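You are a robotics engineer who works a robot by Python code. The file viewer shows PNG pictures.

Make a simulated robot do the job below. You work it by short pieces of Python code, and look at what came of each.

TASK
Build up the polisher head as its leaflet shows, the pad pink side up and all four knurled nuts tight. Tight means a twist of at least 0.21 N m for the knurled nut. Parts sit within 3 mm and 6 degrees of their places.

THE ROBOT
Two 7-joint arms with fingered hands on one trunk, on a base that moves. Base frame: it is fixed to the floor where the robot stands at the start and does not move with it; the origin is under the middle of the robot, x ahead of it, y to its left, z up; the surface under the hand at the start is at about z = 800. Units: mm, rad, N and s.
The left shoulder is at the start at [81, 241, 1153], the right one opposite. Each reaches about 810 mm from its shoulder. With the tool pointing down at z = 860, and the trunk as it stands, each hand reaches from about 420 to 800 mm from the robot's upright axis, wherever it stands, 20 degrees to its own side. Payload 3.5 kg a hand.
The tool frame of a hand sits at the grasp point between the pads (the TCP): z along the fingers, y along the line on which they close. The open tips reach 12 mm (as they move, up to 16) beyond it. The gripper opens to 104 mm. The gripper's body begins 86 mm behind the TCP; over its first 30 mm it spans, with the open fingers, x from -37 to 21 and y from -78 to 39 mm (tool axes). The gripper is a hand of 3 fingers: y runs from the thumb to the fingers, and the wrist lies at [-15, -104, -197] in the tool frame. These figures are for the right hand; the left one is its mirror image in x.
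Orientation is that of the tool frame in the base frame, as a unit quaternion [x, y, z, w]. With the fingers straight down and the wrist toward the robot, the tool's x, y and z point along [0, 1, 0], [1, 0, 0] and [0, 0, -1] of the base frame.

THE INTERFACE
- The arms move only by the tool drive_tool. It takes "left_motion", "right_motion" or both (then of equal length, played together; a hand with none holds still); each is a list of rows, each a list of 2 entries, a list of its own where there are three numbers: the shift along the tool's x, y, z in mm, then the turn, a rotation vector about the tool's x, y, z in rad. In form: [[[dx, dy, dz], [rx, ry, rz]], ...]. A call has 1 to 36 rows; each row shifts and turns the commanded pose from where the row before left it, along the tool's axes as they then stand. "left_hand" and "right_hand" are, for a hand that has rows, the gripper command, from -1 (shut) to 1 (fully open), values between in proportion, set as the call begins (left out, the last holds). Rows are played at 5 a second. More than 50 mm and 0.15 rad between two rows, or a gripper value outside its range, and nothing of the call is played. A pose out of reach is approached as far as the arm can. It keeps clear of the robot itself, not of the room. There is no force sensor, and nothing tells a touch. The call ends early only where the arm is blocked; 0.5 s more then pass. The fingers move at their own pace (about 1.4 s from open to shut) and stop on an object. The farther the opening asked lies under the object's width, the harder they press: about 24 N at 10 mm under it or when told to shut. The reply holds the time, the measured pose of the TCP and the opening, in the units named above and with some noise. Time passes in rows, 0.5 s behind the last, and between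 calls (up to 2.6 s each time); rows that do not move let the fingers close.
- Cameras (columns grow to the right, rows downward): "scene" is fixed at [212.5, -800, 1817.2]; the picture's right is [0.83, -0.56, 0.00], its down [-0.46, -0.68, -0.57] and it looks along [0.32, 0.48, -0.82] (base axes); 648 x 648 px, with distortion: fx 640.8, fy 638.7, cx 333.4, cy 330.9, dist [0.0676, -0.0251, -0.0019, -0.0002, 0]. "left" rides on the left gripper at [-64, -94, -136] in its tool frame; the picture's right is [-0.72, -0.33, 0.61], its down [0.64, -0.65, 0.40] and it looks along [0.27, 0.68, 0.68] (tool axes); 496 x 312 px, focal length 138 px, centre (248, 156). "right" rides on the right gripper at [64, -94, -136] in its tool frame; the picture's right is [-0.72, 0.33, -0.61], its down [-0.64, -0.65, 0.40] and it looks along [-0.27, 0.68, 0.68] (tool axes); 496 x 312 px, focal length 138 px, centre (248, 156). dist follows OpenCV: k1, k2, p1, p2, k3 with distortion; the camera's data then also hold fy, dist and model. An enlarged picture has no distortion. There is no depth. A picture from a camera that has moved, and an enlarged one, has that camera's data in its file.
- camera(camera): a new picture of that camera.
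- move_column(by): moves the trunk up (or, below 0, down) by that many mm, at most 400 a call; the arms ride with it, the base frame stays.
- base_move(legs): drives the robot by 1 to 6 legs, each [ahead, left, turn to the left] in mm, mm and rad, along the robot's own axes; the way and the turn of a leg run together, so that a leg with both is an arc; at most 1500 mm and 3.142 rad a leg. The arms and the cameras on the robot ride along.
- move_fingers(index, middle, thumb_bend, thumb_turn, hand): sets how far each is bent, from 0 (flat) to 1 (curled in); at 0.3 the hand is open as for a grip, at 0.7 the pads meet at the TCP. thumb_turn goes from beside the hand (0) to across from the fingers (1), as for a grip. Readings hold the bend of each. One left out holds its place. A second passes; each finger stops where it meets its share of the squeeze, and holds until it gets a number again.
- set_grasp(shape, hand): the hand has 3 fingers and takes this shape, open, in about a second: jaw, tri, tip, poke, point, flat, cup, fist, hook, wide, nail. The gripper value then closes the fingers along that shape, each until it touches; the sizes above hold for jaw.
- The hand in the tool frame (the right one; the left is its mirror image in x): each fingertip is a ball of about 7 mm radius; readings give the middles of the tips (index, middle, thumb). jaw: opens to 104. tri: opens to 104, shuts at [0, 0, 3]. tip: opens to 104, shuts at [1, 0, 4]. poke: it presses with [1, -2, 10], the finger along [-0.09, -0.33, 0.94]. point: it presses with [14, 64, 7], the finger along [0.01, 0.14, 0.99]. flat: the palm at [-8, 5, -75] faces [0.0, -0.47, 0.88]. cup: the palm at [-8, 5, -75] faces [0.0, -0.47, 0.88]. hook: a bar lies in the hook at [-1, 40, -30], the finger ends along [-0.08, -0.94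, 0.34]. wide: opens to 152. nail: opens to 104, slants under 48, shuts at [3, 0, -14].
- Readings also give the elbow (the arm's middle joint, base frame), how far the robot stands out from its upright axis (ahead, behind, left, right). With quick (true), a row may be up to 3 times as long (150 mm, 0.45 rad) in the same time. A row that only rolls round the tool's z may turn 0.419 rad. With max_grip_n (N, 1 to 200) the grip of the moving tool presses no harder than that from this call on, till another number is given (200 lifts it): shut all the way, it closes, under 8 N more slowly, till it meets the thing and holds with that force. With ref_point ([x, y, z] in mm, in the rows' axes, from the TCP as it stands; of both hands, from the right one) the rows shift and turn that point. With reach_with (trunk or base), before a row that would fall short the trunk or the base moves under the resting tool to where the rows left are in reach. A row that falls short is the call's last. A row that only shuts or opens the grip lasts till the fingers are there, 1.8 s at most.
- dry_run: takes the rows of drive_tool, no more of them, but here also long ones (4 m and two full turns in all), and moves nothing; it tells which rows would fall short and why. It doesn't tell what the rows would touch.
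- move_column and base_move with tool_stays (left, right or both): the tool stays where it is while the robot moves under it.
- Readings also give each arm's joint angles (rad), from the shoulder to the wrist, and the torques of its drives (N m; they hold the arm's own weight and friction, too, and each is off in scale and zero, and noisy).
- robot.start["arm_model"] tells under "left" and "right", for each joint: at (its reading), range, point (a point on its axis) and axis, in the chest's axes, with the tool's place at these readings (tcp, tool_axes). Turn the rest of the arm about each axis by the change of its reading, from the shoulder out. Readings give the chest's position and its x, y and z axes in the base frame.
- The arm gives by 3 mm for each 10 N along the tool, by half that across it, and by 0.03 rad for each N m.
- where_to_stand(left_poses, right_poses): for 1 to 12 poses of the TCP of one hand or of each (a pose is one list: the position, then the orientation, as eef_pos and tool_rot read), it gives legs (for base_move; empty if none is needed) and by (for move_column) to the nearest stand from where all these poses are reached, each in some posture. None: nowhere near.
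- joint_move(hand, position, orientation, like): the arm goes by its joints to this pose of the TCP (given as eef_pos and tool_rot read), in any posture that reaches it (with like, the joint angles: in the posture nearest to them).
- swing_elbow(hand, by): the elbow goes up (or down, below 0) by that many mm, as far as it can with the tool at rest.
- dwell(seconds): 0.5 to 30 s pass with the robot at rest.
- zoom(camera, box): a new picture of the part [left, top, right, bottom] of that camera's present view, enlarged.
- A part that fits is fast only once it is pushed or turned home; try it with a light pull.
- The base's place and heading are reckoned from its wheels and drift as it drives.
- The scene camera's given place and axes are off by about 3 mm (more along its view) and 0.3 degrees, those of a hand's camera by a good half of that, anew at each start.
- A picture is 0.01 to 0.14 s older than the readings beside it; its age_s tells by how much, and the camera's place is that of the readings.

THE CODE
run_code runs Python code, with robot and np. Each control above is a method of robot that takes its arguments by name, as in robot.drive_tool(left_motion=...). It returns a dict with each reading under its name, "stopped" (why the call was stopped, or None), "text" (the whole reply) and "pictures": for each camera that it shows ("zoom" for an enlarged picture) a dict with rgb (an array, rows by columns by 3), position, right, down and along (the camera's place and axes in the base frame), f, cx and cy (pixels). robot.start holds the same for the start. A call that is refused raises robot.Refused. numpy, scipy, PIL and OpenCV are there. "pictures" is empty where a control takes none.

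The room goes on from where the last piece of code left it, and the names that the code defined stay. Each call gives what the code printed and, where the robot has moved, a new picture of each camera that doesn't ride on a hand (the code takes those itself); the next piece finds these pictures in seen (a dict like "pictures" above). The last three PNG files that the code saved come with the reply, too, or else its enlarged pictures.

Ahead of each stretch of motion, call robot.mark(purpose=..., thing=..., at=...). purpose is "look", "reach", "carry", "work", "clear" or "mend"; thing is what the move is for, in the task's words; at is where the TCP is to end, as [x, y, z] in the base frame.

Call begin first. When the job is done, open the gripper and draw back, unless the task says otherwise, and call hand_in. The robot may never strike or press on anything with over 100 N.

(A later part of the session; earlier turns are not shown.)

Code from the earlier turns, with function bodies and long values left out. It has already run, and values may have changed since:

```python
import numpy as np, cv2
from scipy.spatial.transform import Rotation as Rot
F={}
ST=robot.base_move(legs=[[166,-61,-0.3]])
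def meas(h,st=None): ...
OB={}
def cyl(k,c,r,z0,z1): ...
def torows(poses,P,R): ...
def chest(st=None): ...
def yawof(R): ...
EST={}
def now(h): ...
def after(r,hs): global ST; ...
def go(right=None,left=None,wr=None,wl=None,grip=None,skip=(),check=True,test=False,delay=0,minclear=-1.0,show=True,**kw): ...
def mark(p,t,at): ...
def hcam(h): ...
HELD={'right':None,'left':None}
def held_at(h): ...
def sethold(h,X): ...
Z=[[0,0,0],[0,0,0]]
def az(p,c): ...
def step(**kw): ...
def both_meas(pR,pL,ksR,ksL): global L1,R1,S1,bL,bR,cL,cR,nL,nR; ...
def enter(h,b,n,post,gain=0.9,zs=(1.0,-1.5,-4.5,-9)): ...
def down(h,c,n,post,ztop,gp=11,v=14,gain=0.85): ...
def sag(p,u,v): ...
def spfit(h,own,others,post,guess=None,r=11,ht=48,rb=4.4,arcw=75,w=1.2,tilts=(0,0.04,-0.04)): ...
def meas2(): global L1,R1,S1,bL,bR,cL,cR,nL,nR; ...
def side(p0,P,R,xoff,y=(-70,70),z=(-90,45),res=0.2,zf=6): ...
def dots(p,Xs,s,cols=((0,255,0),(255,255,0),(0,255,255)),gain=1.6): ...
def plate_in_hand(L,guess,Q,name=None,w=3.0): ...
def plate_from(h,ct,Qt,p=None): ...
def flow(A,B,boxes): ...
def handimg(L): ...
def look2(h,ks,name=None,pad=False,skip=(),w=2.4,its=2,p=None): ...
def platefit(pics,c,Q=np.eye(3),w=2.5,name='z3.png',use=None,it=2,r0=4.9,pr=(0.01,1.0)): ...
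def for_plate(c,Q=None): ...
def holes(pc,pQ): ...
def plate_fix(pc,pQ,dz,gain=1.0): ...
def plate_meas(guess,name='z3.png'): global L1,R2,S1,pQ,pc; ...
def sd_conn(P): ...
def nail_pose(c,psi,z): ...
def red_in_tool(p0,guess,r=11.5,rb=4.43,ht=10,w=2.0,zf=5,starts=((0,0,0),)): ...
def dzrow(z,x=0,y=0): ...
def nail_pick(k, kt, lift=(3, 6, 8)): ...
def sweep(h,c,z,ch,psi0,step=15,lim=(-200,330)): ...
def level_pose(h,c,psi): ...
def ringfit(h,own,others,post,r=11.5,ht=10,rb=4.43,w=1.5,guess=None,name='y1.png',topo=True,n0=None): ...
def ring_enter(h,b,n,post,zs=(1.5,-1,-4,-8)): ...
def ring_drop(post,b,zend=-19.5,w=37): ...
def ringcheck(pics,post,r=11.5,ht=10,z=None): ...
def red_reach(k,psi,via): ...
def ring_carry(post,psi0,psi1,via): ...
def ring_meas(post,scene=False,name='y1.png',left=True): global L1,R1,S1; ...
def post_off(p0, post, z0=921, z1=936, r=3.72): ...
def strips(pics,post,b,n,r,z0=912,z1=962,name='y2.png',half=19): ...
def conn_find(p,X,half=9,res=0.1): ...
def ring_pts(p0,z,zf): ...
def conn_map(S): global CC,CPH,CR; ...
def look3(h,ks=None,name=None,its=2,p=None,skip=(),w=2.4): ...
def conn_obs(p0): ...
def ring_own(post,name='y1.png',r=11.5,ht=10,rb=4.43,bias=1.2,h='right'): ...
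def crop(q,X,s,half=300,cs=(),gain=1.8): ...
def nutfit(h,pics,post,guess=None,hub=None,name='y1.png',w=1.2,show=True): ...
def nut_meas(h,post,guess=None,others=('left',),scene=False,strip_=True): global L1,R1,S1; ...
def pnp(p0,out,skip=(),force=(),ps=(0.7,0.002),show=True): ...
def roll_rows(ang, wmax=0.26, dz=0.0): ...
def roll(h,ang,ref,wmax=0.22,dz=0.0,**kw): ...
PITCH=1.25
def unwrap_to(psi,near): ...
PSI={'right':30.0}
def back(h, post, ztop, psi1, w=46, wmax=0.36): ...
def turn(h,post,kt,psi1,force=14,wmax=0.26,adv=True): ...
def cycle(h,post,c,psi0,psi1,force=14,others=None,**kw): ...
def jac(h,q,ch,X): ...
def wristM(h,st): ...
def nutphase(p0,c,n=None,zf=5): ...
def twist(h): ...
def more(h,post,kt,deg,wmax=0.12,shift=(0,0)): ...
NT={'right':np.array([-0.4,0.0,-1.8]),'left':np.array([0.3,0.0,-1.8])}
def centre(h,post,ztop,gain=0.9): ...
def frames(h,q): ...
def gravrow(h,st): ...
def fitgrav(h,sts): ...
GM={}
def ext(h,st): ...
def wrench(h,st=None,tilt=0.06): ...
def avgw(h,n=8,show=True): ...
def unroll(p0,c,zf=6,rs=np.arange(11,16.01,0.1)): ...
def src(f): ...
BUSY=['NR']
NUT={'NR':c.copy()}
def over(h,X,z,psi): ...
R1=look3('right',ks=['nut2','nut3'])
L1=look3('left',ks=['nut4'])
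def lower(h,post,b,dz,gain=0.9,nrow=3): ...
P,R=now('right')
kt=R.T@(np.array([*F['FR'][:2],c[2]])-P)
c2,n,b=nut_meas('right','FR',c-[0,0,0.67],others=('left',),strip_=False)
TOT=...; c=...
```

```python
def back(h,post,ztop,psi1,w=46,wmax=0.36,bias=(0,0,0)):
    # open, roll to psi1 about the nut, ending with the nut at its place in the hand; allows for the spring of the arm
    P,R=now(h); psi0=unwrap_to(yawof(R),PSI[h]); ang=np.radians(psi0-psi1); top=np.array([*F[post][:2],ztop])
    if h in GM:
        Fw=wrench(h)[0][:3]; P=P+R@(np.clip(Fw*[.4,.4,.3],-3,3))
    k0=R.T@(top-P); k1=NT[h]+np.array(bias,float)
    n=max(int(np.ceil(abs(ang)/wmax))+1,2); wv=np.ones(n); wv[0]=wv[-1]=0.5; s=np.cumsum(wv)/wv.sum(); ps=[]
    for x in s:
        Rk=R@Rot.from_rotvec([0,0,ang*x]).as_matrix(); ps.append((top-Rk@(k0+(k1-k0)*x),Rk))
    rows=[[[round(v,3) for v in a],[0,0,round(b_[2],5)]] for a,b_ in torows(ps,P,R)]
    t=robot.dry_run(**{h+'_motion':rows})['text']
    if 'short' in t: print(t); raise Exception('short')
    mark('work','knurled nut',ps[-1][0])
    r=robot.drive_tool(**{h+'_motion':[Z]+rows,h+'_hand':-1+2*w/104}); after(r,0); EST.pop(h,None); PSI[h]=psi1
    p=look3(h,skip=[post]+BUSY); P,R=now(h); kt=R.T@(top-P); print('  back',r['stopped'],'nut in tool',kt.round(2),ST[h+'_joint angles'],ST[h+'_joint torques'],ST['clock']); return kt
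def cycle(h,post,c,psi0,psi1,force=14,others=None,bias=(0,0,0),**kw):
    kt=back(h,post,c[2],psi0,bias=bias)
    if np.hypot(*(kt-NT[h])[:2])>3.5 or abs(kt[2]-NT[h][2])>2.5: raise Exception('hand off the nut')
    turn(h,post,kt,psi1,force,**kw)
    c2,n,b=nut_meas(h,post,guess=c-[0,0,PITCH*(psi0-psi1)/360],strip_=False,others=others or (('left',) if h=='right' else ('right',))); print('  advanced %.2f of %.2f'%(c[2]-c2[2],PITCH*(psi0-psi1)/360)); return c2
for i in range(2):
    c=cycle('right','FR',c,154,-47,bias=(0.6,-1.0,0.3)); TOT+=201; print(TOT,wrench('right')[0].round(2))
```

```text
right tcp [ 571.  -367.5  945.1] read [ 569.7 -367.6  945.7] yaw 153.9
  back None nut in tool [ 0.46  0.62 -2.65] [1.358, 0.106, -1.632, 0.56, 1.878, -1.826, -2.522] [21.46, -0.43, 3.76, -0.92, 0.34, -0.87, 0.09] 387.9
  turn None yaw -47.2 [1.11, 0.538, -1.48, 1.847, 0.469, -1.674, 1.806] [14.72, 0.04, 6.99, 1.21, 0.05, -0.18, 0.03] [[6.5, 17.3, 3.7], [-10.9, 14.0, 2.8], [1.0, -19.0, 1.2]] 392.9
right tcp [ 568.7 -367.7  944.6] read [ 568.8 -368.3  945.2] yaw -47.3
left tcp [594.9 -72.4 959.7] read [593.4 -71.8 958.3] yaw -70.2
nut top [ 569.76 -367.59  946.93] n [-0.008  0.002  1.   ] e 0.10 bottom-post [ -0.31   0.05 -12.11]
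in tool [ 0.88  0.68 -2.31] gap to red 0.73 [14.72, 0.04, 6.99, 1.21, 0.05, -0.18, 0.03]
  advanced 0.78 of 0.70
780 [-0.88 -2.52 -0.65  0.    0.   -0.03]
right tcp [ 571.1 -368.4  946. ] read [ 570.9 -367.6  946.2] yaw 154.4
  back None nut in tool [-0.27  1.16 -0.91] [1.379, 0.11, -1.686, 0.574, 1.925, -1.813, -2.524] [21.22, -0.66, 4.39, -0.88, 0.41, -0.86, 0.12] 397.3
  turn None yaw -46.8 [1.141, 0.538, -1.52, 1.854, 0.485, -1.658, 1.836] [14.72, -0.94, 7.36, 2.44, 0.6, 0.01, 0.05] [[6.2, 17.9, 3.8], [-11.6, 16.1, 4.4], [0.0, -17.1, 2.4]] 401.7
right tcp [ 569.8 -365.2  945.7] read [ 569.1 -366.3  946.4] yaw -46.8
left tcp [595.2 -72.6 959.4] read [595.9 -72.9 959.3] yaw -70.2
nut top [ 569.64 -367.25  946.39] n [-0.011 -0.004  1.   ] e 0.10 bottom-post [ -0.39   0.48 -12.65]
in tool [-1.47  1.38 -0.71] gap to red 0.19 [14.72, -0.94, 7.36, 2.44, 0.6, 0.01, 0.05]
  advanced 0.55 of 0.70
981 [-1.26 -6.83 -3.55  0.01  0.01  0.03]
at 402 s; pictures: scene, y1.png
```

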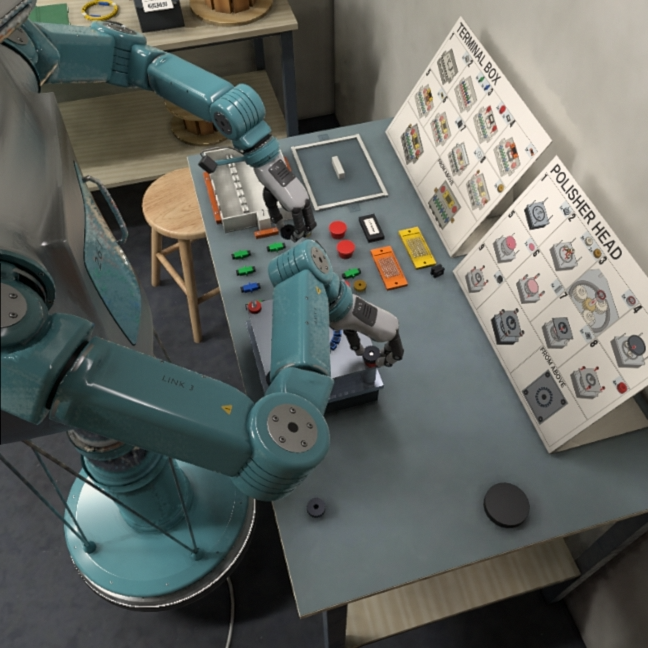

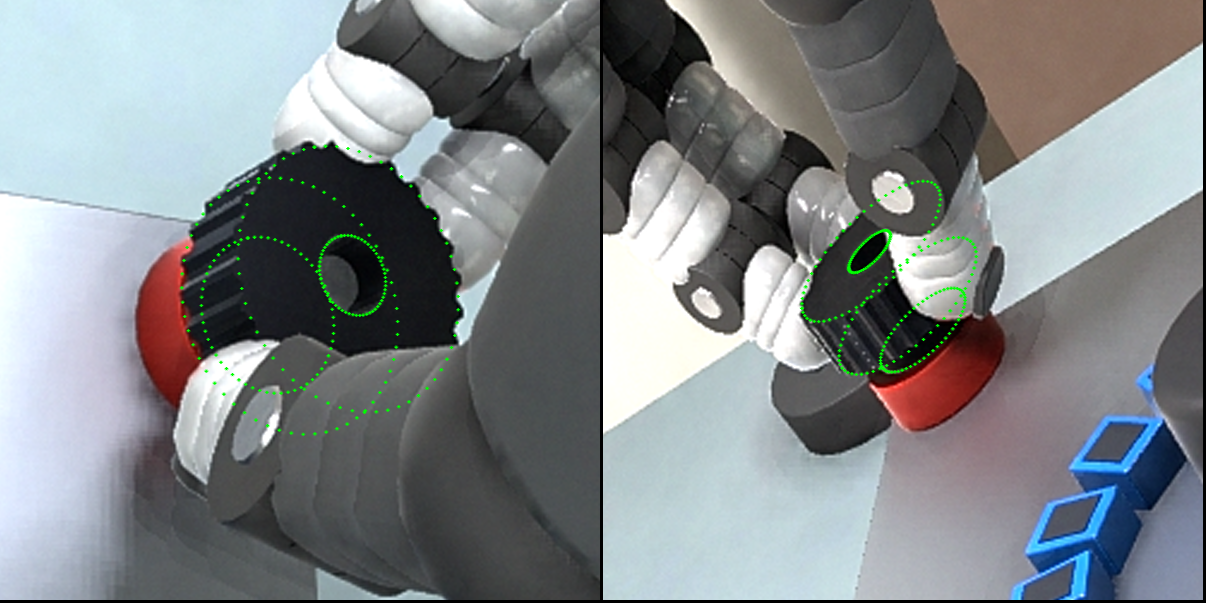

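```python
kt=back('right','FR',c[2],154,bias=(0.4,-1.0,0.0))
if np.hypot(*(kt-NT['right'])[:2])>2.2 or abs(kt[2]-NT['right'][2])>1.8: kt=centre('right','FR',c[2])
turn('right','FR',kt,-5,force=200,wmax=0.22); TOT+=159; print(TOT,wrench('right')[0].round(2),twist('right'))
c,n,b=nut_meas('right','FR',c-[0,0,0.5],others=('left',),strip_=False); print(nutphase(R1,np.r_[F['FR'][:2],c[2]],24))
```

```text
right tcp [ 572.1 -370.   945. ] read [ 571.3 -369.   945.2] yaw 154.1
  back None nut in tool [-1.29  2.7  -1.38] [1.374, 0.094, -1.693, 0.532, 1.93, -1.815, -2.548] [21.39, -0.87, 3.68, -1.16, 0.38, -0.81, 0.11] 406.2
right tcp [ 570.3 -368.7  944.1] read [ 569.3 -368.   945.2] yaw 154.0
  centred [-0.9   0.49 -2.32] twist (0.12, array([-0.84,  0.09,  0.13]))
  turn None yaw -5.0 [1.285, 0.761, -1.698, 1.934, 0.559, -1.045, 1.271] [14.64, 0.4, 6.42, 1.35, 0.69, 0.24, 0.31] [[4.2, 15.8, 4.3], [-10.7, 14.7, 3.8], [-0.4, -18.3, 2.0]] 411.4
1140 [ 1.72 -5.03 -0.38  0.01  0.    0.25] (0.31, array([ 0.52,  0.52, -0.  ]))
right tcp [ 569.3 -366.4  944.3] read [ 569.5 -368.2  944.3] yaw -5.0
left tcp [595.3 -72.4 959.5] read [594.5 -72.5 958.9] yaw -70.1
nut top [ 569.78 -367.64  945.79] n [-0.006  0.004  1.   ] e 0.11 bottom-post [ -0.34  -0.03 -13.25]
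in tool [-1.15  0.61 -1.54] gap to red -0.41 [14.64, 0.4, 6.42, 1.35, 0.69, 0.24, 0.31]
(np.float64(6.37), np.float64(0.045))
at 411 s; pictures: scene, y1.png
```

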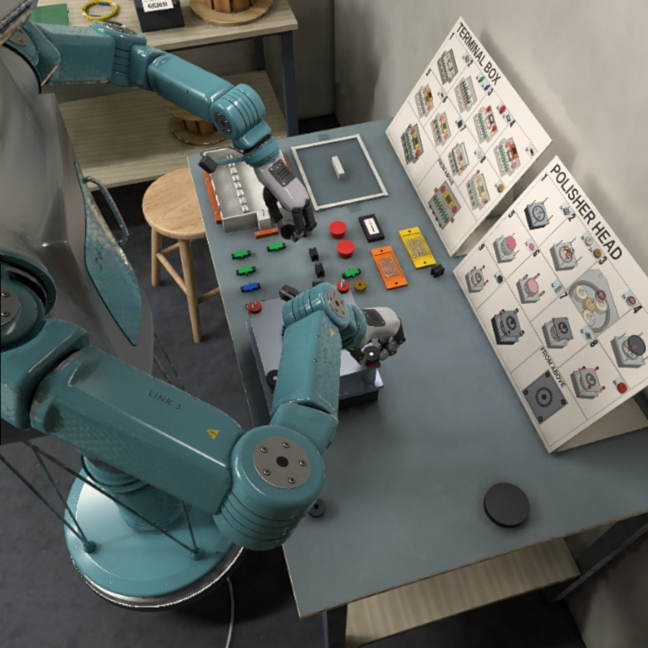

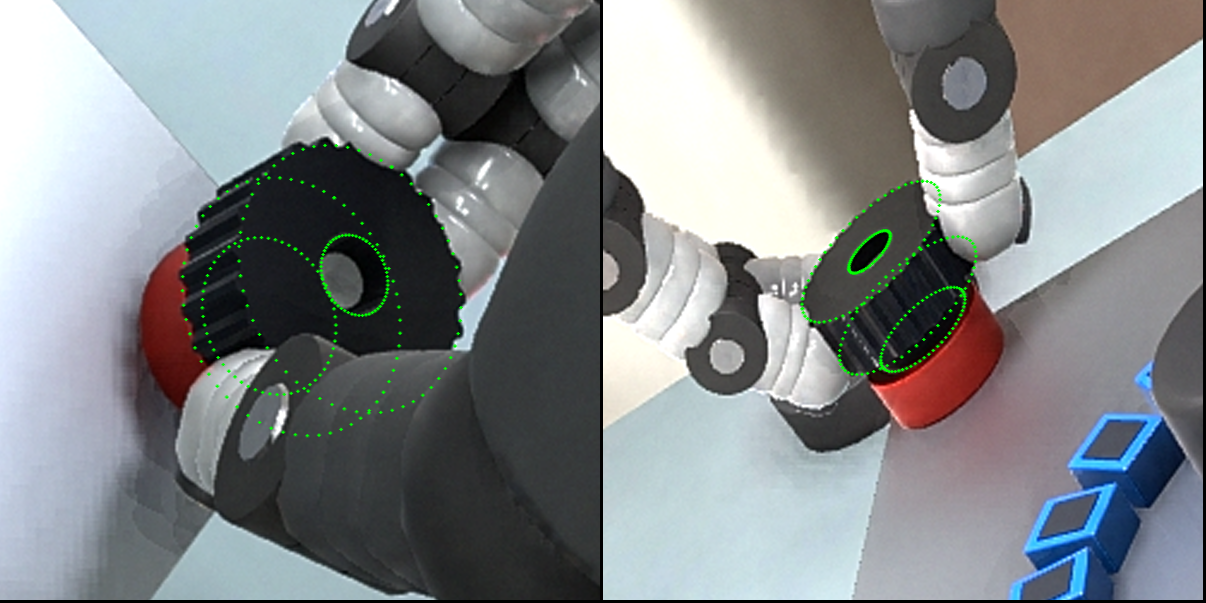

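```python
P,R=now('right'); top=np.r_[F['FR'][:2],c[2]]; kt=R.T@(top-P)
more('right','FR',kt,22,wmax=0.1,shift=(0,-2)); print(wrench('right')[0].round(2))
m=avgw('right',2)
R1=look3('right',skip=['FR']+BUSY); print(nutphase(R1,top,24),nutphase(hcam('left'),top,24))
```

```text
more None yaw -26.7 twist (0.24, array([ 1.18, -0.68,  0.52])) [[5.5, 17.0, 4.3], [-11.0, 15.1, 4.4], [-2.2, -17.7, 2.2]] 412.6
[-3.13 -9.56 -1.99 -0.   -0.01  0.15]
mean [12.66  0.62  5.18  2.28  1.23 -0.74  0.02] sd [0.12 0.3  0.12 0.13 0.   0.25 0.02]
T each [0.17, 0.17]
w [ -3.29 -10.31  -2.95  -0.    -0.     0.18] e [-2.91 -0.12 -1.91  2.31  1.7  -0.7  -0.09]
right tcp [ 569.1 -365.9  944.2] read [ 569.6 -366.8  944.6] yaw -26.8
(np.float64(3.37), np.float64(0.041)) (np.float64(-7.08), np.float64(0.038))
at 414 s; pictures: scene, 3709_zoom.png, 3710_zoom.png, 3712_zoom.png
```

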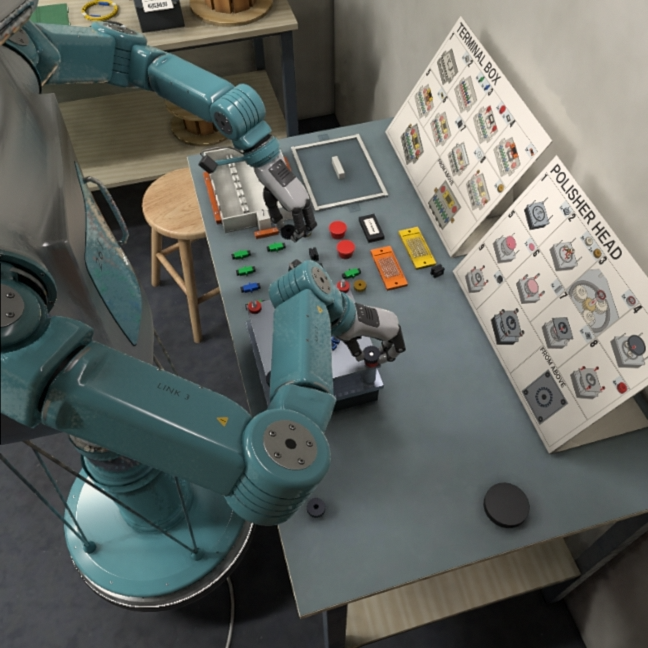

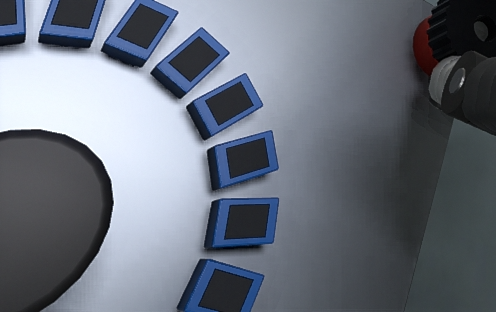

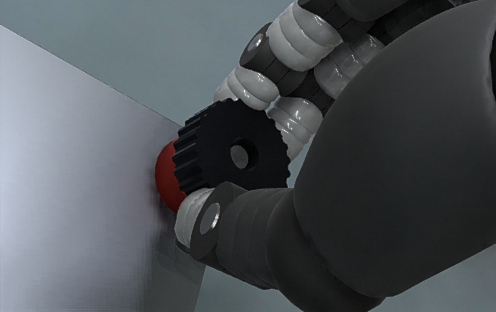

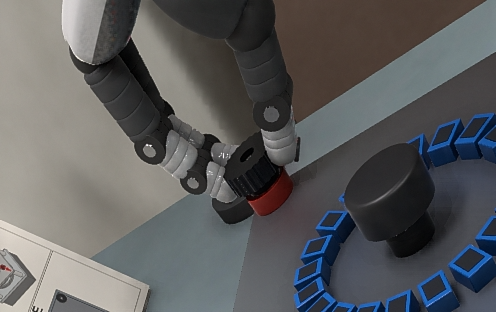

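```python
def nudge(h,post,deg,shift=(0,0),dz=0):
    global R1,L1
    P,R=now(h); top=np.r_[F[post][:2],945.8]; kt=R.T@(top-P); mark('work','knurled nut',P); Fw=wrench(h)[0][:3] if h in GM else np.zeros(3)
    ref=kt[:2]-np.array(shift)-0.4*Fw[:2]; ang=np.radians(deg); rows=roll_rows(ang,0.1,dz); rows[0][0][0]=float(shift[0]); rows[0][0][1]=float(shift[1])
    r=robot.drive_tool(**{h+'_motion':rows},ref_point=[float(ref[0]),float(ref[1]),0.]); after(r,0); EST.pop(h,None); PSI[h]-=deg
    report(h,post)
def report(h,post):
    global R1,L1
    top=np.r_[F[post][:2],945.8]; L1=look3('left',skip=[post]+BUSY); R1=look3('right',skip=[post]+BUSY); P,R=now(h)
    print(' t',ST['clock'],'cmd',PSI[h],'yaw read %.2f cam %.2f'%(yawof(meas(h)[1]),yawof(R)),'w',wrench(h)[0].round(2) if h in GM else '','kt',(R.T@(top-P)).round(1),'width',ST[h+'_gripper_width'],'phase R',[float(x) for x in nutphase(R1,top,24)],'L',[float(x) for x in nutphase(L1,top,24)])
report('right','FR')
nudge('right','FR',6,shift=(1.2,3.5))
```

```text
left tcp [595.5 -72.5 959.3] read [594.8 -72.5 958.6] yaw -70.2
right tcp [ 569.1 -365.9  944.2] read [ 569.6 -366.8  944.6] yaw -26.8
 t 413.6 cmd -27 yaw read -26.66 cam -26.80 w [-3.200e+00 -1.031e+01 -3.070e+00 -0.000e+00  1.000e-02  1.700e-01] kt [-1.1  1.8 -1.6] width 16.6 phase R [3.4, 0.041] L [0.35, 0.022]
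left tcp [594.3 -72.3 959.8] read [594.4 -73.2 960.2] yaw -70.1
right tcp [ 570.6 -365.6  943.9] read [ 571.6 -368.   944.6] yaw -32.7
 t 414.4 cmd -33 yaw read -32.77 cam -32.74 w [ 3.5  -2.34 -0.05  0.01 -0.01  0.37] kt [-1.9  0.8 -1.9] width 16.1 phase R [-0.17, 0.047] L [-2.22, 0.01]
at 414 s; pictures: scene, 3771_zoom.png, 3772_zoom.png, 3773_zoom.png
```

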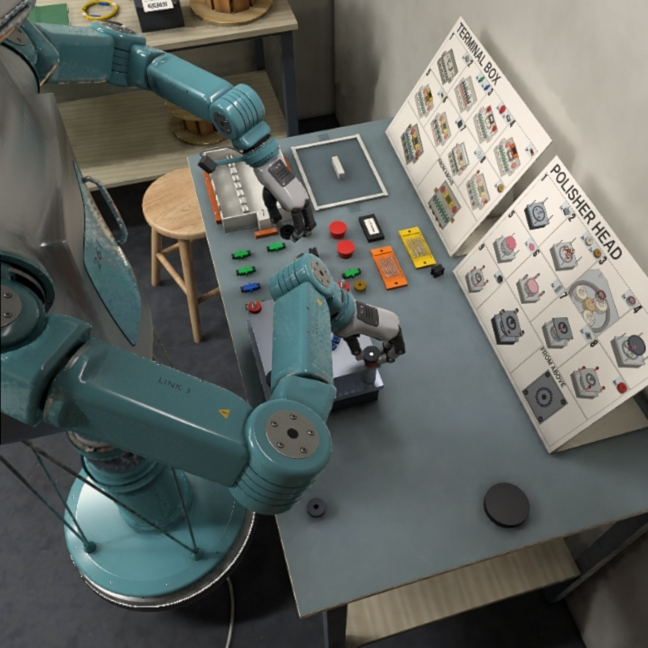

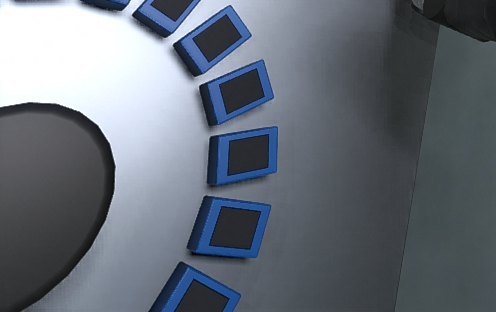

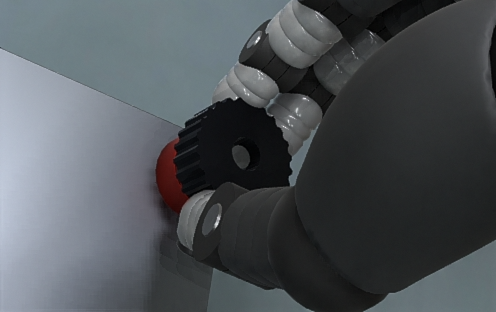

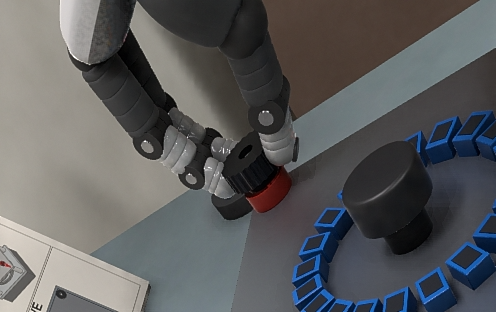

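```python
nudge('right','FR',9)
m=avgw('right',2); report('right','FR')
```

```text
left tcp [594.2 -72.2 960. ] read [594.4 -73.1 960.4] yaw -70.1
right tcp [ 571.  -365.7  944. ] read [ 571.8 -368.1  944.4] yaw -41.7
 t 415.4 cmd -42 yaw read -41.74 cam -41.68 w [ 2.46 -1.95  2.07 -0.   -0.01  0.31] kt [-2.   0.7 -1.8] width 16.1 phase R [7.46, 0.055] L [3.98, 0.01]
mean [15.03 -0.71  7.06  0.92  0.12  0.46  0.45] sd [0.11 0.1  0.14 0.04 0.02 0.04 0.  ]
T each [0.35, 0.35]
w [ 2.7  -2.22  1.92  0.    0.    0.35] e [-1.26 -1.4  -0.11  0.69  0.55  0.59  0.34]
left tcp [594.2 -72.2 959.9] read [594.4 -73.1 960.3] yaw -70.1
right tcp [ 570.9 -365.7  943.9] read [ 571.8 -368.   944.4] yaw -41.7
 t 416.4 cmd -42 yaw read -41.59 cam -41.69 w [ 2.81 -2.29  2.06  0.    0.    0.35] kt [-1.9  0.8 -1.9] width 16.4 phase R [6.2, 0.05] L [3.26, 0.009]
at 416 s; pictures: scene, 3831_zoom.png, 3832_zoom.png, 3833_zoom.png
```

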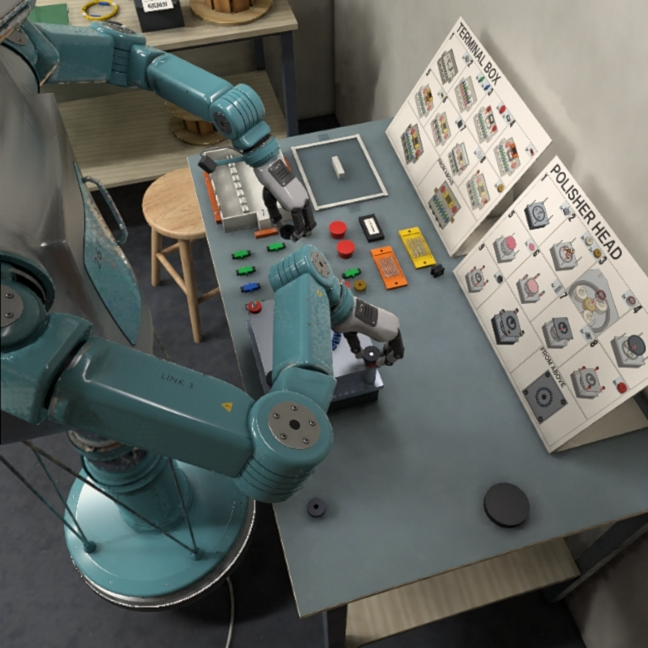

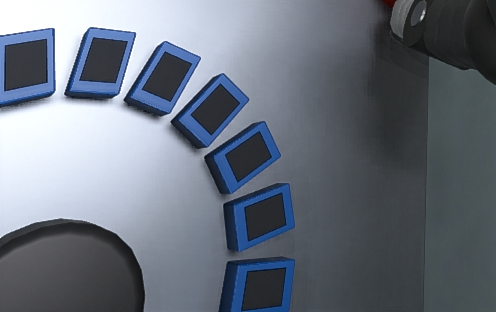

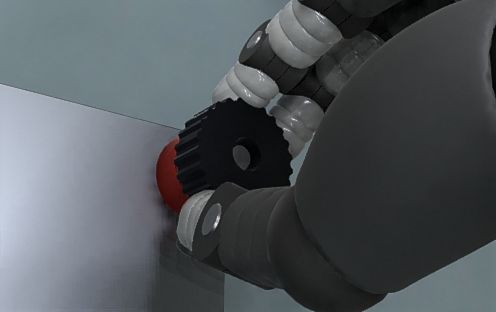

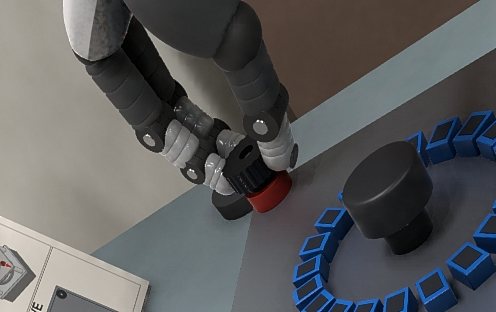

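```python
t=robot.dry_run(right_motion=roll_rows(np.radians(11),0.1))['text']; print(t[:200]); assert 'short' not in t
nudge('right','FR',11)
m=avgw('right',2); report('right','FR'); print(ST['right_joint angles'])
```

```text
every row is in reach
right fingertips at the last pose, as now bent (base frame): [[585.0, -375.0, 940.0], [571.0, -384.0, 940.0], [557.0, -352.0, 941.0]]
left tcp [595.6 -72.2 959.6] read [595.  -72.9 958.6] yaw -70.1
right tcp [ 575.8 -365.4  944.5] read [ 575.3 -367.2  945.4] yaw -53.0
 t 417.6 cmd -53 yaw read -53.02 cam -53.03 w [-6.75 -7.19 -1.7  -0.01 -0.01  0.  ] kt [-5.8 -1.5 -1.4] width 12.5 phase R [-2.35, 0.015] L [5.35, 0.011]
mean [14.02 -0.17  5.54  1.53  0.84 -1.16 -0.24] sd [0.11 0.21 0.01 0.1  0.01 0.05 0.03]
T each [-0.08, -0.13]
w [-5.81 -5.78 -2.3  -0.01 -0.01 -0.1 ] e [-2.28 -0.4  -1.29  1.37  1.27 -0.85 -0.35]
left tcp [595.2 -72.1 959.7] read [594.6 -72.7 958.6] yaw -70.1
right tcp [ 574.8 -365.   943.9] read [ 574.4 -366.   943.7] yaw -53.2
 t 418.6 cmd -53 yaw read -53.17 cam -53.22 w [-5.94 -5.73 -2.4  -0.   -0.   -0.13] kt [-5.3 -0.6 -2. ] width 11.3 phase R [0.71, 0.022] L [4.29, 0.002]
[1.169, 0.487, -1.545, 1.789, 0.527, -1.709, 1.934]
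at 419 s; pictures: scene, 3891_zoom.png, 3892_zoom.png, 3893_zoom.png
```

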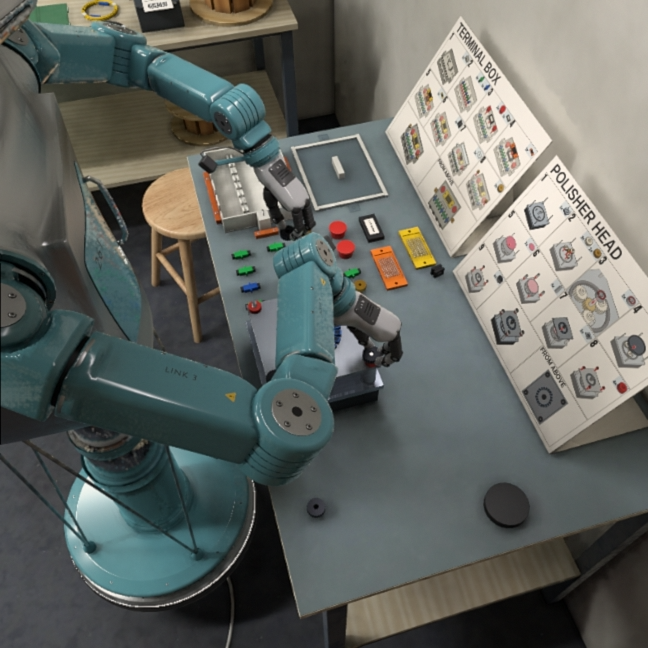

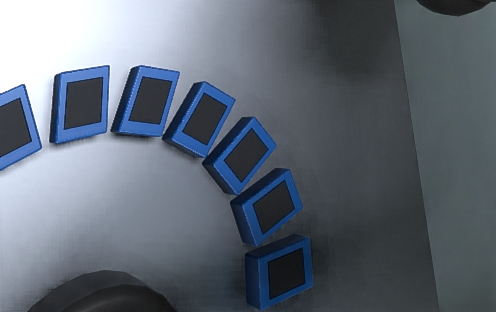

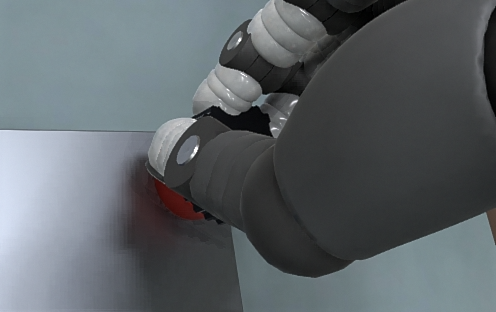

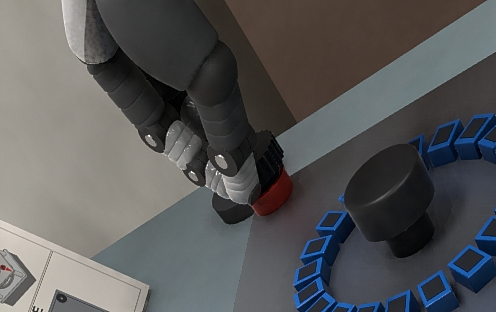

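```python
print(ST['right_fingertips'],ST['right_bend'])
mark('clear','knurled nut',now('right')[0])
r=robot.drive_tool(right_motion=[Z],right_hand=-1+2*46/104); after(r,0); EST.pop('right',None)
report('right','FR'); print(ST['right_fingertips'])
c,n,b=nut_meas('right','FR',c,others=('left',),strip_=False)
```

```text
[[6.2, 9.9, 3.1], [-11.9, 11.7, 3.2], [10.0, -8.8, 0.5]] [0.7, 0.67, 0.65, 0.97]
left tcp [594.5 -72.  960.2] read [594.4 -72.4 959.5] yaw -70.1
right tcp [ 571.3 -364.7  943.5] read [ 569.9 -365.3  943. ] yaw -53.2
 t 419.9 cmd -53 yaw read -53.02 cam -53.17 w [-0.09  0.24 -0.23  0.01  0.   -0.05] kt [-2.7  1.7 -2.4] width 46.2 phase R [0.14, 0.069] L [1.49, 0.012]
[[5.3, 30.5, 4.0], [-12.0, 30.6, 4.2], [-0.2, -33.2, 2.8]]
right tcp [ 571.4 -364.6  943.6] read [ 569.9 -365.3  943. ] yaw -53.1
left tcp [594.5 -72.  960.1] read [594.4 -72.4 959.5] yaw -70.1
nut top [ 569.94 -367.62  945.79] n [0.003 0.004 1.   ] e 0.10 bottom-post [-3.200e-01 -1.000e-02 -1.325e+01]
in tool [-2.95  1.51 -2.21] gap to red -0.41 [17.17, 0.31, 7.35, 0.35, -0.4, -0.22, 0.07]
at 420 s; pictures: scene, y1.png
```

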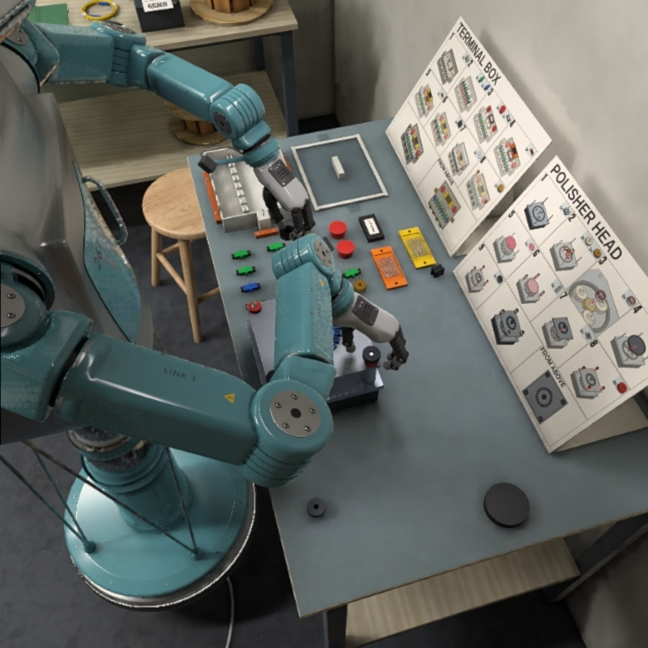

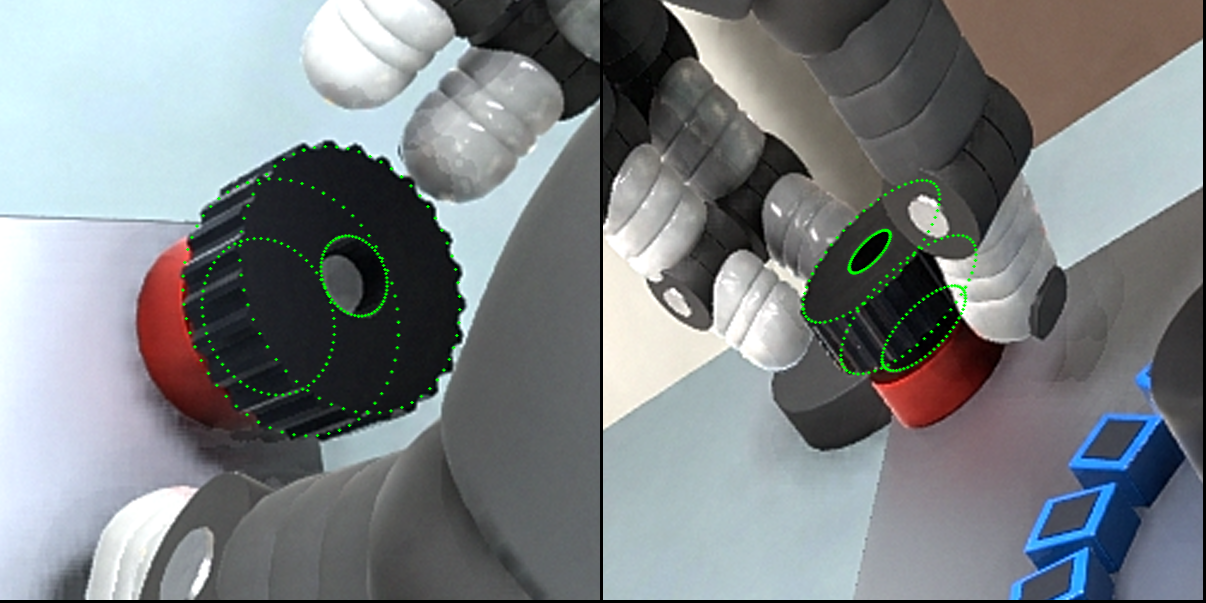

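```python
kt=back('right','FR',c[2],-15,bias=(1.2,0,0)); report('right','FR'); y0=yawof(now('right')[1])
assert np.hypot(*(kt-[0.8,0,-1.8])[:2])<2
mark('mend','knurled nut',now('right')[0])
r=robot.drive_tool(right_motion=[Z],right_hand=-1,max_grip_n=200); after(r,0); EST.pop('right',None); report('right','FR'); print(ST['right_fingertips'])
```

```text
Traceback (most recent call last):
  File "code220", line 1, in <module>
    kt=back('right','FR',c[2],-15,bias=(1.2,0,0)); report('right','FR'); y0=yawof(now('right')[1])
  File "code213", line 14, in back
    r=robot.drive_tool(**{h+'_motion':[Z]+rows,h+'_hand':-1+2*w/104}); after(r,0); EST.pop(h,None); PSI[h]=psi1
Refused: row 3 steps farther than a row can; nothing moved
at 420 s; pictures: scene
```

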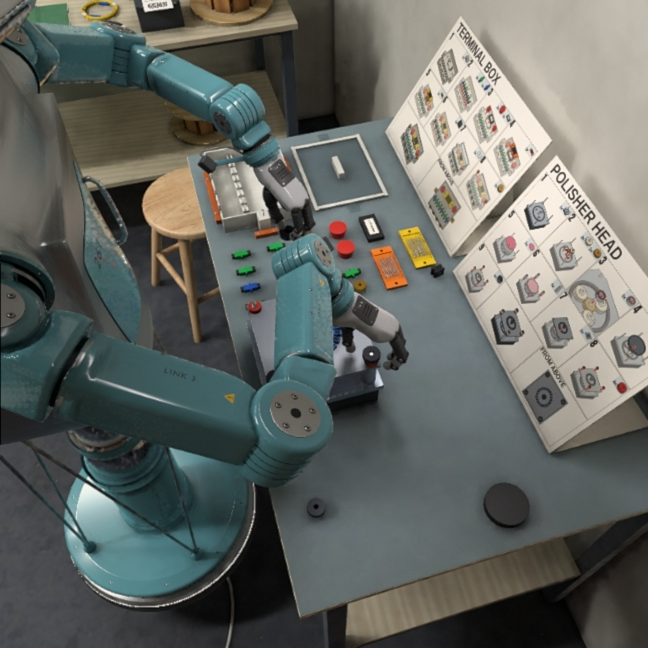

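```python
kt=back('right','FR',c[2],-15,bias=(1.2,0,0),wmax=0.145); report('right','FR'); y0=yawof(now('right')[1])
assert np.hypot(*(kt-[0.8,0,-1.8])[:2])<2
mark('mend','knurled nut',now('right')[0])
r=robot.drive_tool(right_motion=[Z],right_hand=-1,max_grip_n=200); after(r,0); EST.pop('right',None); report('right','FR'); print(ST['right_fingertips'])
```

```text
right tcp [ 569.2 -367.9  942.6] read [ 570.2 -369.1  942.7] yaw -15.3
  back None nut in tool [ 0.5   0.86 -3.22] [1.257, 0.714, -1.67, 1.932, 0.52, -1.201, 1.433] [15.71, 0.33, 7.78, 0.36, -0.44, 0.07, 0.19] 422.3
left tcp [594.5 -72.  960.2] read [594.4 -72.4 959.5] yaw -70.1
right tcp [ 569.2 -367.9  942.6] read [ 570.2 -369.1  942.7] yaw -15.3
 t 422.3 cmd -15 yaw read -15.27 cam -15.30 w [ 0.79  0.41  0.12 -0.01 -0.01  0.07] kt [ 0.5  0.9 -3.2] width 45.4 phase R [0.6, 0.074] L [-1.93, 0.01]
left tcp [594.4 -71.9 960.2] read [594.3 -72.4 959.6] yaw -70.1
right tcp [ 569.1 -367.2  942.2] read [ 569.7 -368.8  942.4] yaw -15.3
 t 424.0 cmd -15 yaw read -15.27 cam -15.27 w [-1.36  0.56 -2.92 -0.    0.    0.04] kt [-0.2  1.2 -3.6] width 21.0 phase R [0.76, 0.043] L [-1.34, 0.01]
[[6.4, 17.9, 4.0], [-12.5, 15.3, 2.6], [0.1, -18.7, 2.9]]
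at 424 s; pictures: scene, 4039_zoom.png, 4040_zoom.png, 4041_zoom.png
```

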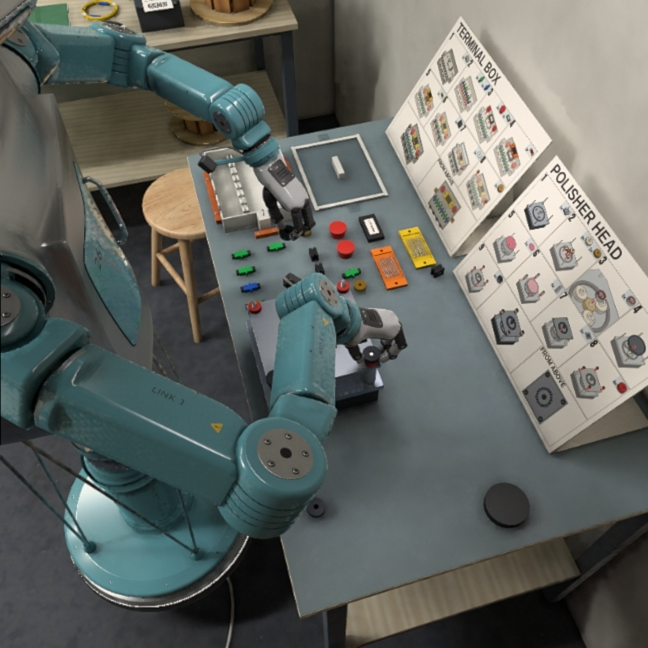

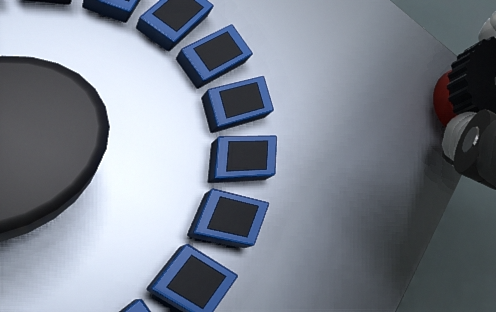

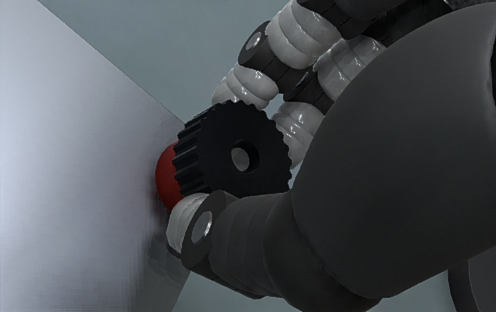

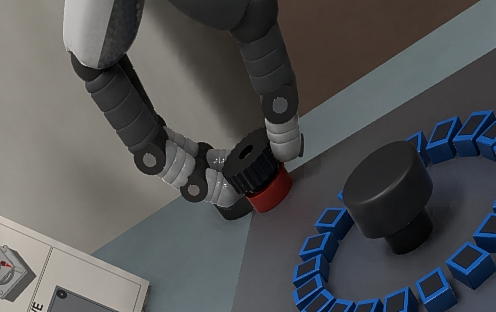

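```python
nudge('right','FR',10,shift=(-0.5,0))
m=avgw('right',2); report('right','FR'); print(ST['right_fingertips'])
```

```text
left tcp [594.6 -71.7 960.1] read [594.5 -72.2 959.5] yaw -70.1
right tcp [ 569.6 -366.6  942.8] read [ 570.4 -368.   943.3] yaw -24.4
 t 424.9 cmd -25 yaw read -24.49 cam -24.36 w [-3.08  2.52 -3.43  0.   -0.01  0.14] kt [-0.7  0.9 -3. ] width 17.9 phase R [1.24, 0.058] L [-1.41, 0.007]
mean [18.34  1.67  9.46 -0.18 -0.92 -0.58  0.16] sd [0.18 0.82 0.4  0.18 0.01 0.27 0.05]
T each [0.13, 0.12]
w [-2.21  0.85 -4.24  0.   -0.    0.12] e [ 1.77  1.14  1.81 -0.61 -0.54 -0.57  0.05]
left tcp [594.6 -72.  960. ] read [594.5 -72.4 959.5] yaw -70.1
right tcp [ 569.3 -367.1  942.8] read [ 570.  -368.3  943.3] yaw -24.8
 t 425.9 cmd -25 yaw read -24.75 cam -24.84 w [-1.05  1.05 -3.9   0.   -0.01  0.12] kt [-0.2  1.  -3. ] width 17.8 phase R [1.07, 0.058] L [-1.81, 0.01]
[[7.4, 16.8, 4.3], [-10.9, 15.1, 2.6], [-1.9, -18.2, 3.7]]
at 426 s; pictures: scene, 4111_zoom.png, 4112_zoom.png, 4113_zoom.png
```

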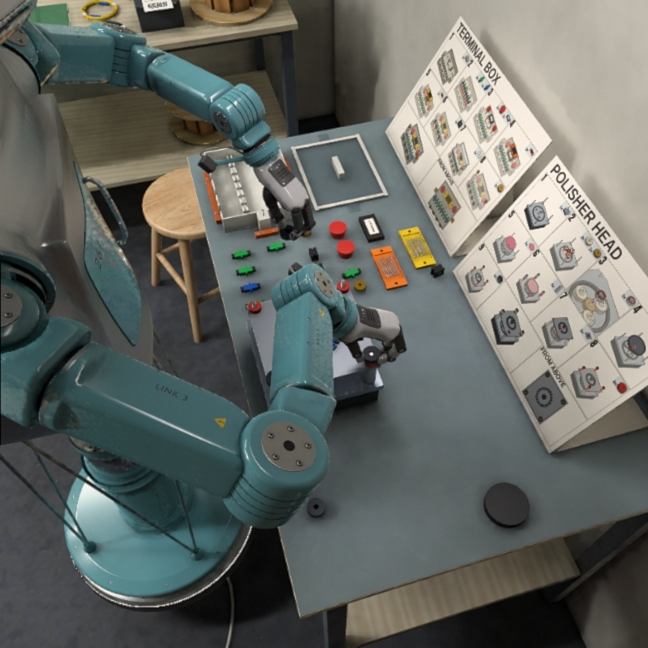

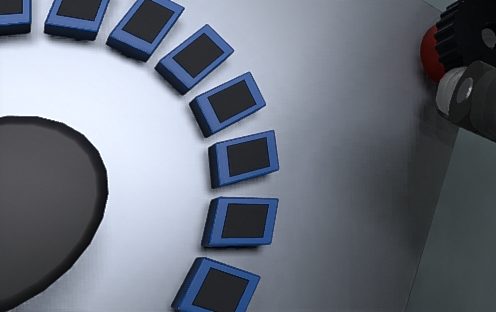

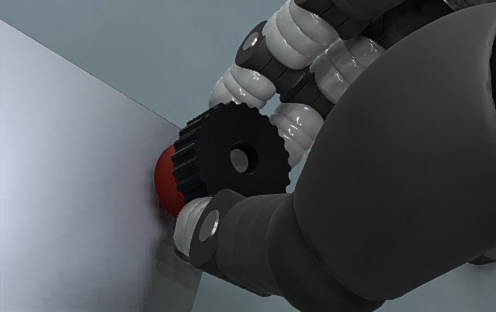

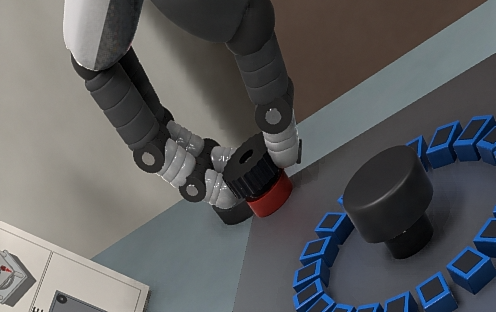

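```python
nudge('right','FR',10)
m=avgw('right',2); report('right','FR'); print(ST['right_fingertips'])
```

```text
left tcp [594.3 -72.  960.3] read [594.2 -72.4 959.6] yaw -70.1
right tcp [ 569.  -367.9  942.7] read [ 570.1 -369.   942.1] yaw -34.7
 t 427.7 cmd -35 yaw read -34.72 cam -34.73 w [ 0.76  2.59 -3.25  0.01  0.01  0.22] kt [ 0.9  0.8 -3.1] width 17.8 phase R [-0.69, 0.052] L [-4.28, 0.003]
mean [ 1.978e+01  9.200e-01  1.014e+01  1.000e-02 -1.190e+00  1.200e-01
  4.700e-01] sd [0.01 0.08 0.06 0.07 0.01 0.02 0.  ]
T each [0.3, 0.29]
w [ 1.4   2.61 -3.69  0.01  0.01  0.29] e [ 2.88  0.37  2.53 -0.43 -0.81  0.19  0.36]
left tcp [594.3 -72.  960.2] read [594.2 -72.5 959.6] yaw -70.1
right tcp [ 568.8 -368.3  942.7] read [ 569.8 -369.3  941.9] yaw -34.7
 t 428.7 cmd -35 yaw read -34.72 cam -34.66 w [ 1.53  2.72 -3.47  0.01  0.01  0.29] kt [ 1.3  0.8 -3.1] width 17.8 phase R [-1.77, 0.064] L [-0.51, 0.002]
[[5.0, 17.2, 3.1], [-10.4, 12.9, 3.1], [-0.5, -17.9, 2.7]]
at 429 s; pictures: scene, 4171_zoom.png, 4172_zoom.png, 4173_zoom.png
```

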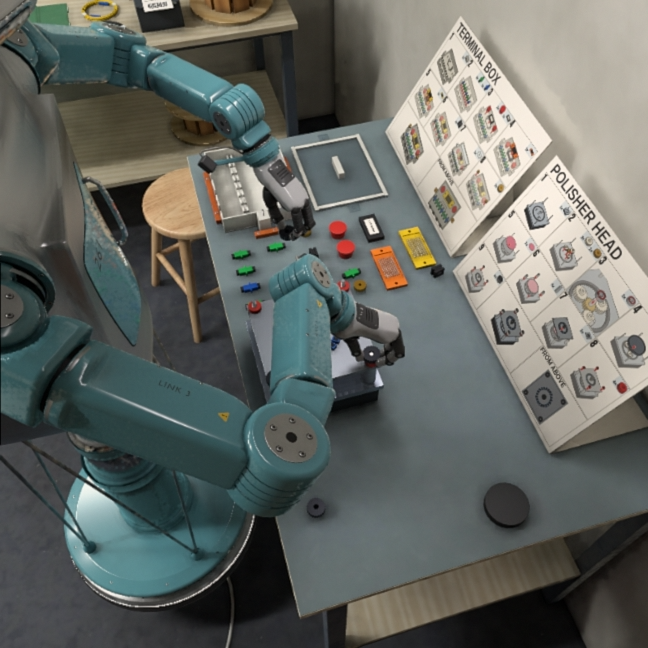

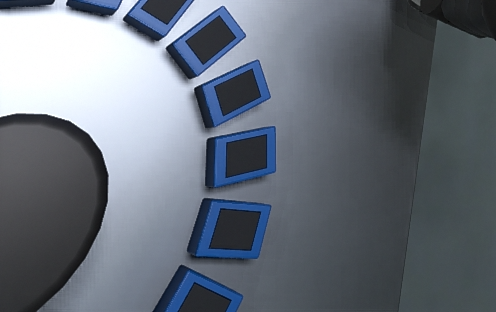

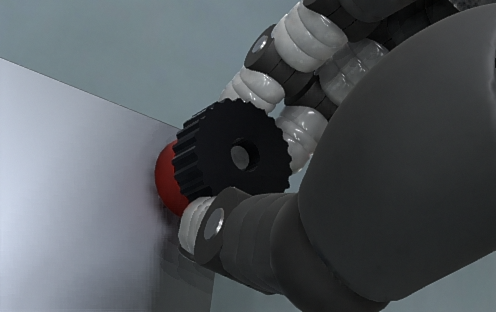

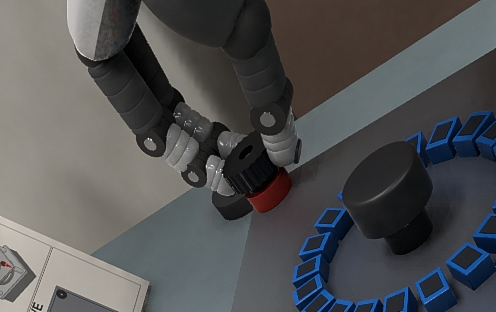

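```python
BUSY=['NR','FR']; NUT['FR']=np.r_[F['FR'][:2],945.8]; cyl('nFR',NUT['FR'],14.5,930,945.9); HELD['right']=None
P,R=now('right'); Pr,Rr=over('right',F['nut3'],825,12)
wr_=[(np.array([P[0],P[1],978]),R,14,14),(np.array([Pr[0]+25,Pr[1]+8,950]),Rr,40,60),(np.array([Pr[0],Pr[1],860]),Rr,32,15),(Pr,Rr,20,0)]
mark('reach','knurled nut',Pr)
go(right=wr_,wr=46,delay=2,minclear=2)
PSI['right']=12
R1=look3('right',ks=['nut3'],name='a.png'); P,R=now('right'); print((R.T@(F['nut3']-P)).round(2),ST['right_joint angles'])
o=sweep('left',F['FL'],944,chest(),-80,step=10); print(' '.join('%d:%.2f'%(k,o[k][2]) for k in sorted(o)))
```

```text
right rows 17 clear 8.4 nFR @0
right at [ 382.  -490.3  825.9] err [1.6 0.3 0.9] [0.07 0.09 0.09] w 47.0 stopped None
right tcp [ 381.5 -488.9  826.9] read [ 382.  -490.3  825.9] yaw 12.0
[-1.83 -1.44 11.7 ] [0.909, 1.302, -1.808, 1.939, 0.059, -0.33, 1.166]
-160:0.29 -150:0.43 -140:0.52 -130:0.59 -120:0.65 -110:0.69 -100:0.72 -90:0.74 -80:0.73 -70:0.74 -60:0.74 -50:0.72 -40:0.67 -30:0.57 -20:0.47 -10:0.37 0:0.27 10:0.17 20:0.09
at 434 s; pictures: scene, a.png
```

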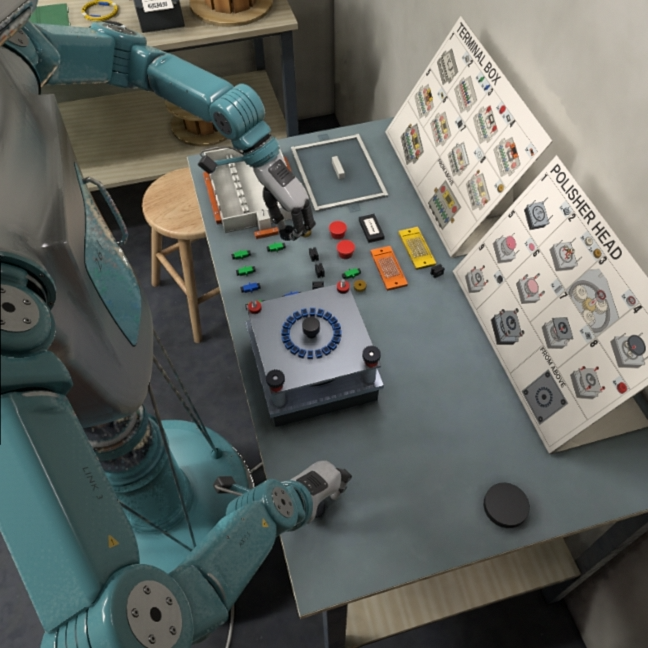

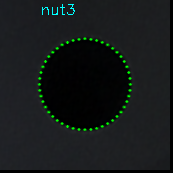

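```python
h,k='right','nut3'
P,R=now(h); d=R.T@(F[k]-P)-NT[h]; print(d.round(2))
mark('reach','knurled nut',P+R@d)
r=robot.drive_tool(right_motion=[dzrow(d[2]*.55,d[0]*.8,d[1]*.8),dzrow(d[2]*.45,d[0]*.2,d[1]*.2)]); after(r,0); EST.pop(h,None); print(r['stopped'])
R1=look3('right',ks=['nut3']); P,R=now(h); kt=R.T@(F[k]-P); print(h,kt.round(2)); assert np.abs(kt-NT[h]).max()<2.2
r=robot.drive_tool(right_motion=[Z],right_hand=-1,max_grip_n=14); after(r,0); print(ST[h+'_gripper_width'],ST[h+'_fingertips'],meas(h)[0])
p=look3(h,ks=['nut3']); cc,n,b=nutfit(h,[p],k,guess=F[k],name=h+'.png'); P,R=now(h); cp=p['position']; cc=cc+(cp-cc)*(815.19-cc[2])/(cp[2]-cc[2])
HELD[h]=dict(k=k,c=R.T@(cc-P),r=15,h=16,n=np.array([0,0,-1.])); print(HELD[h]['c'].round(2)); OB.pop(k)
ch=chest(); o=sweep('left',F['FL'],944,ch,-80,step=5); print(' '.join('%d:%.2f'%(k,o[k][2]) for k in sorted(o) if k<-140 or k>-5)); print(o[min(o)][0].round(2),o[10][0].round(2))
```

```text
[-1.43 -1.44 13.5 ]
None
right tcp [ 379.4 -491.2  815. ] read [ 379.7 -492.9  814.2] yaw 11.9
right [ 0.02  1.1  -0.18]
20.6 [[5.9, 16.7, 3.6], [-10.8, 15.1, 4.4], [-0.3, -20.3, 3.1]] [ 379.4 -492.9  814.4]
right tcp [ 380.5 -490.5  816. ] read [ 379.4 -492.9  814.4] yaw 11.9
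nut top [ 378.82 -490.26  817.46] n [-0.017 -0.008  1.   ] e 0.06 bottom-post [ -1.4    0.82 -13.72]
[-0.46 -0.05  0.81]
-160:0.29 -155:0.37 -150:0.43 -145:0.48 0:0.30 5:0.26 10:0.22 15:0.19 20:0.17 25:0.16 30:0.16 35:0.16 40:0.16 45:0.16 50:0.16 55:0.16 60:0.15 65:0.14 70:0.13 75:0.11 80:0.07
[ 1.27 -0.12 -1.27  0.42  1.71 -1.65 -2.  ] [ 1.03  0.11 -1.39  1.55  0.33 -1.79  1.74]
at 436 s; pictures: scene, right.png
```

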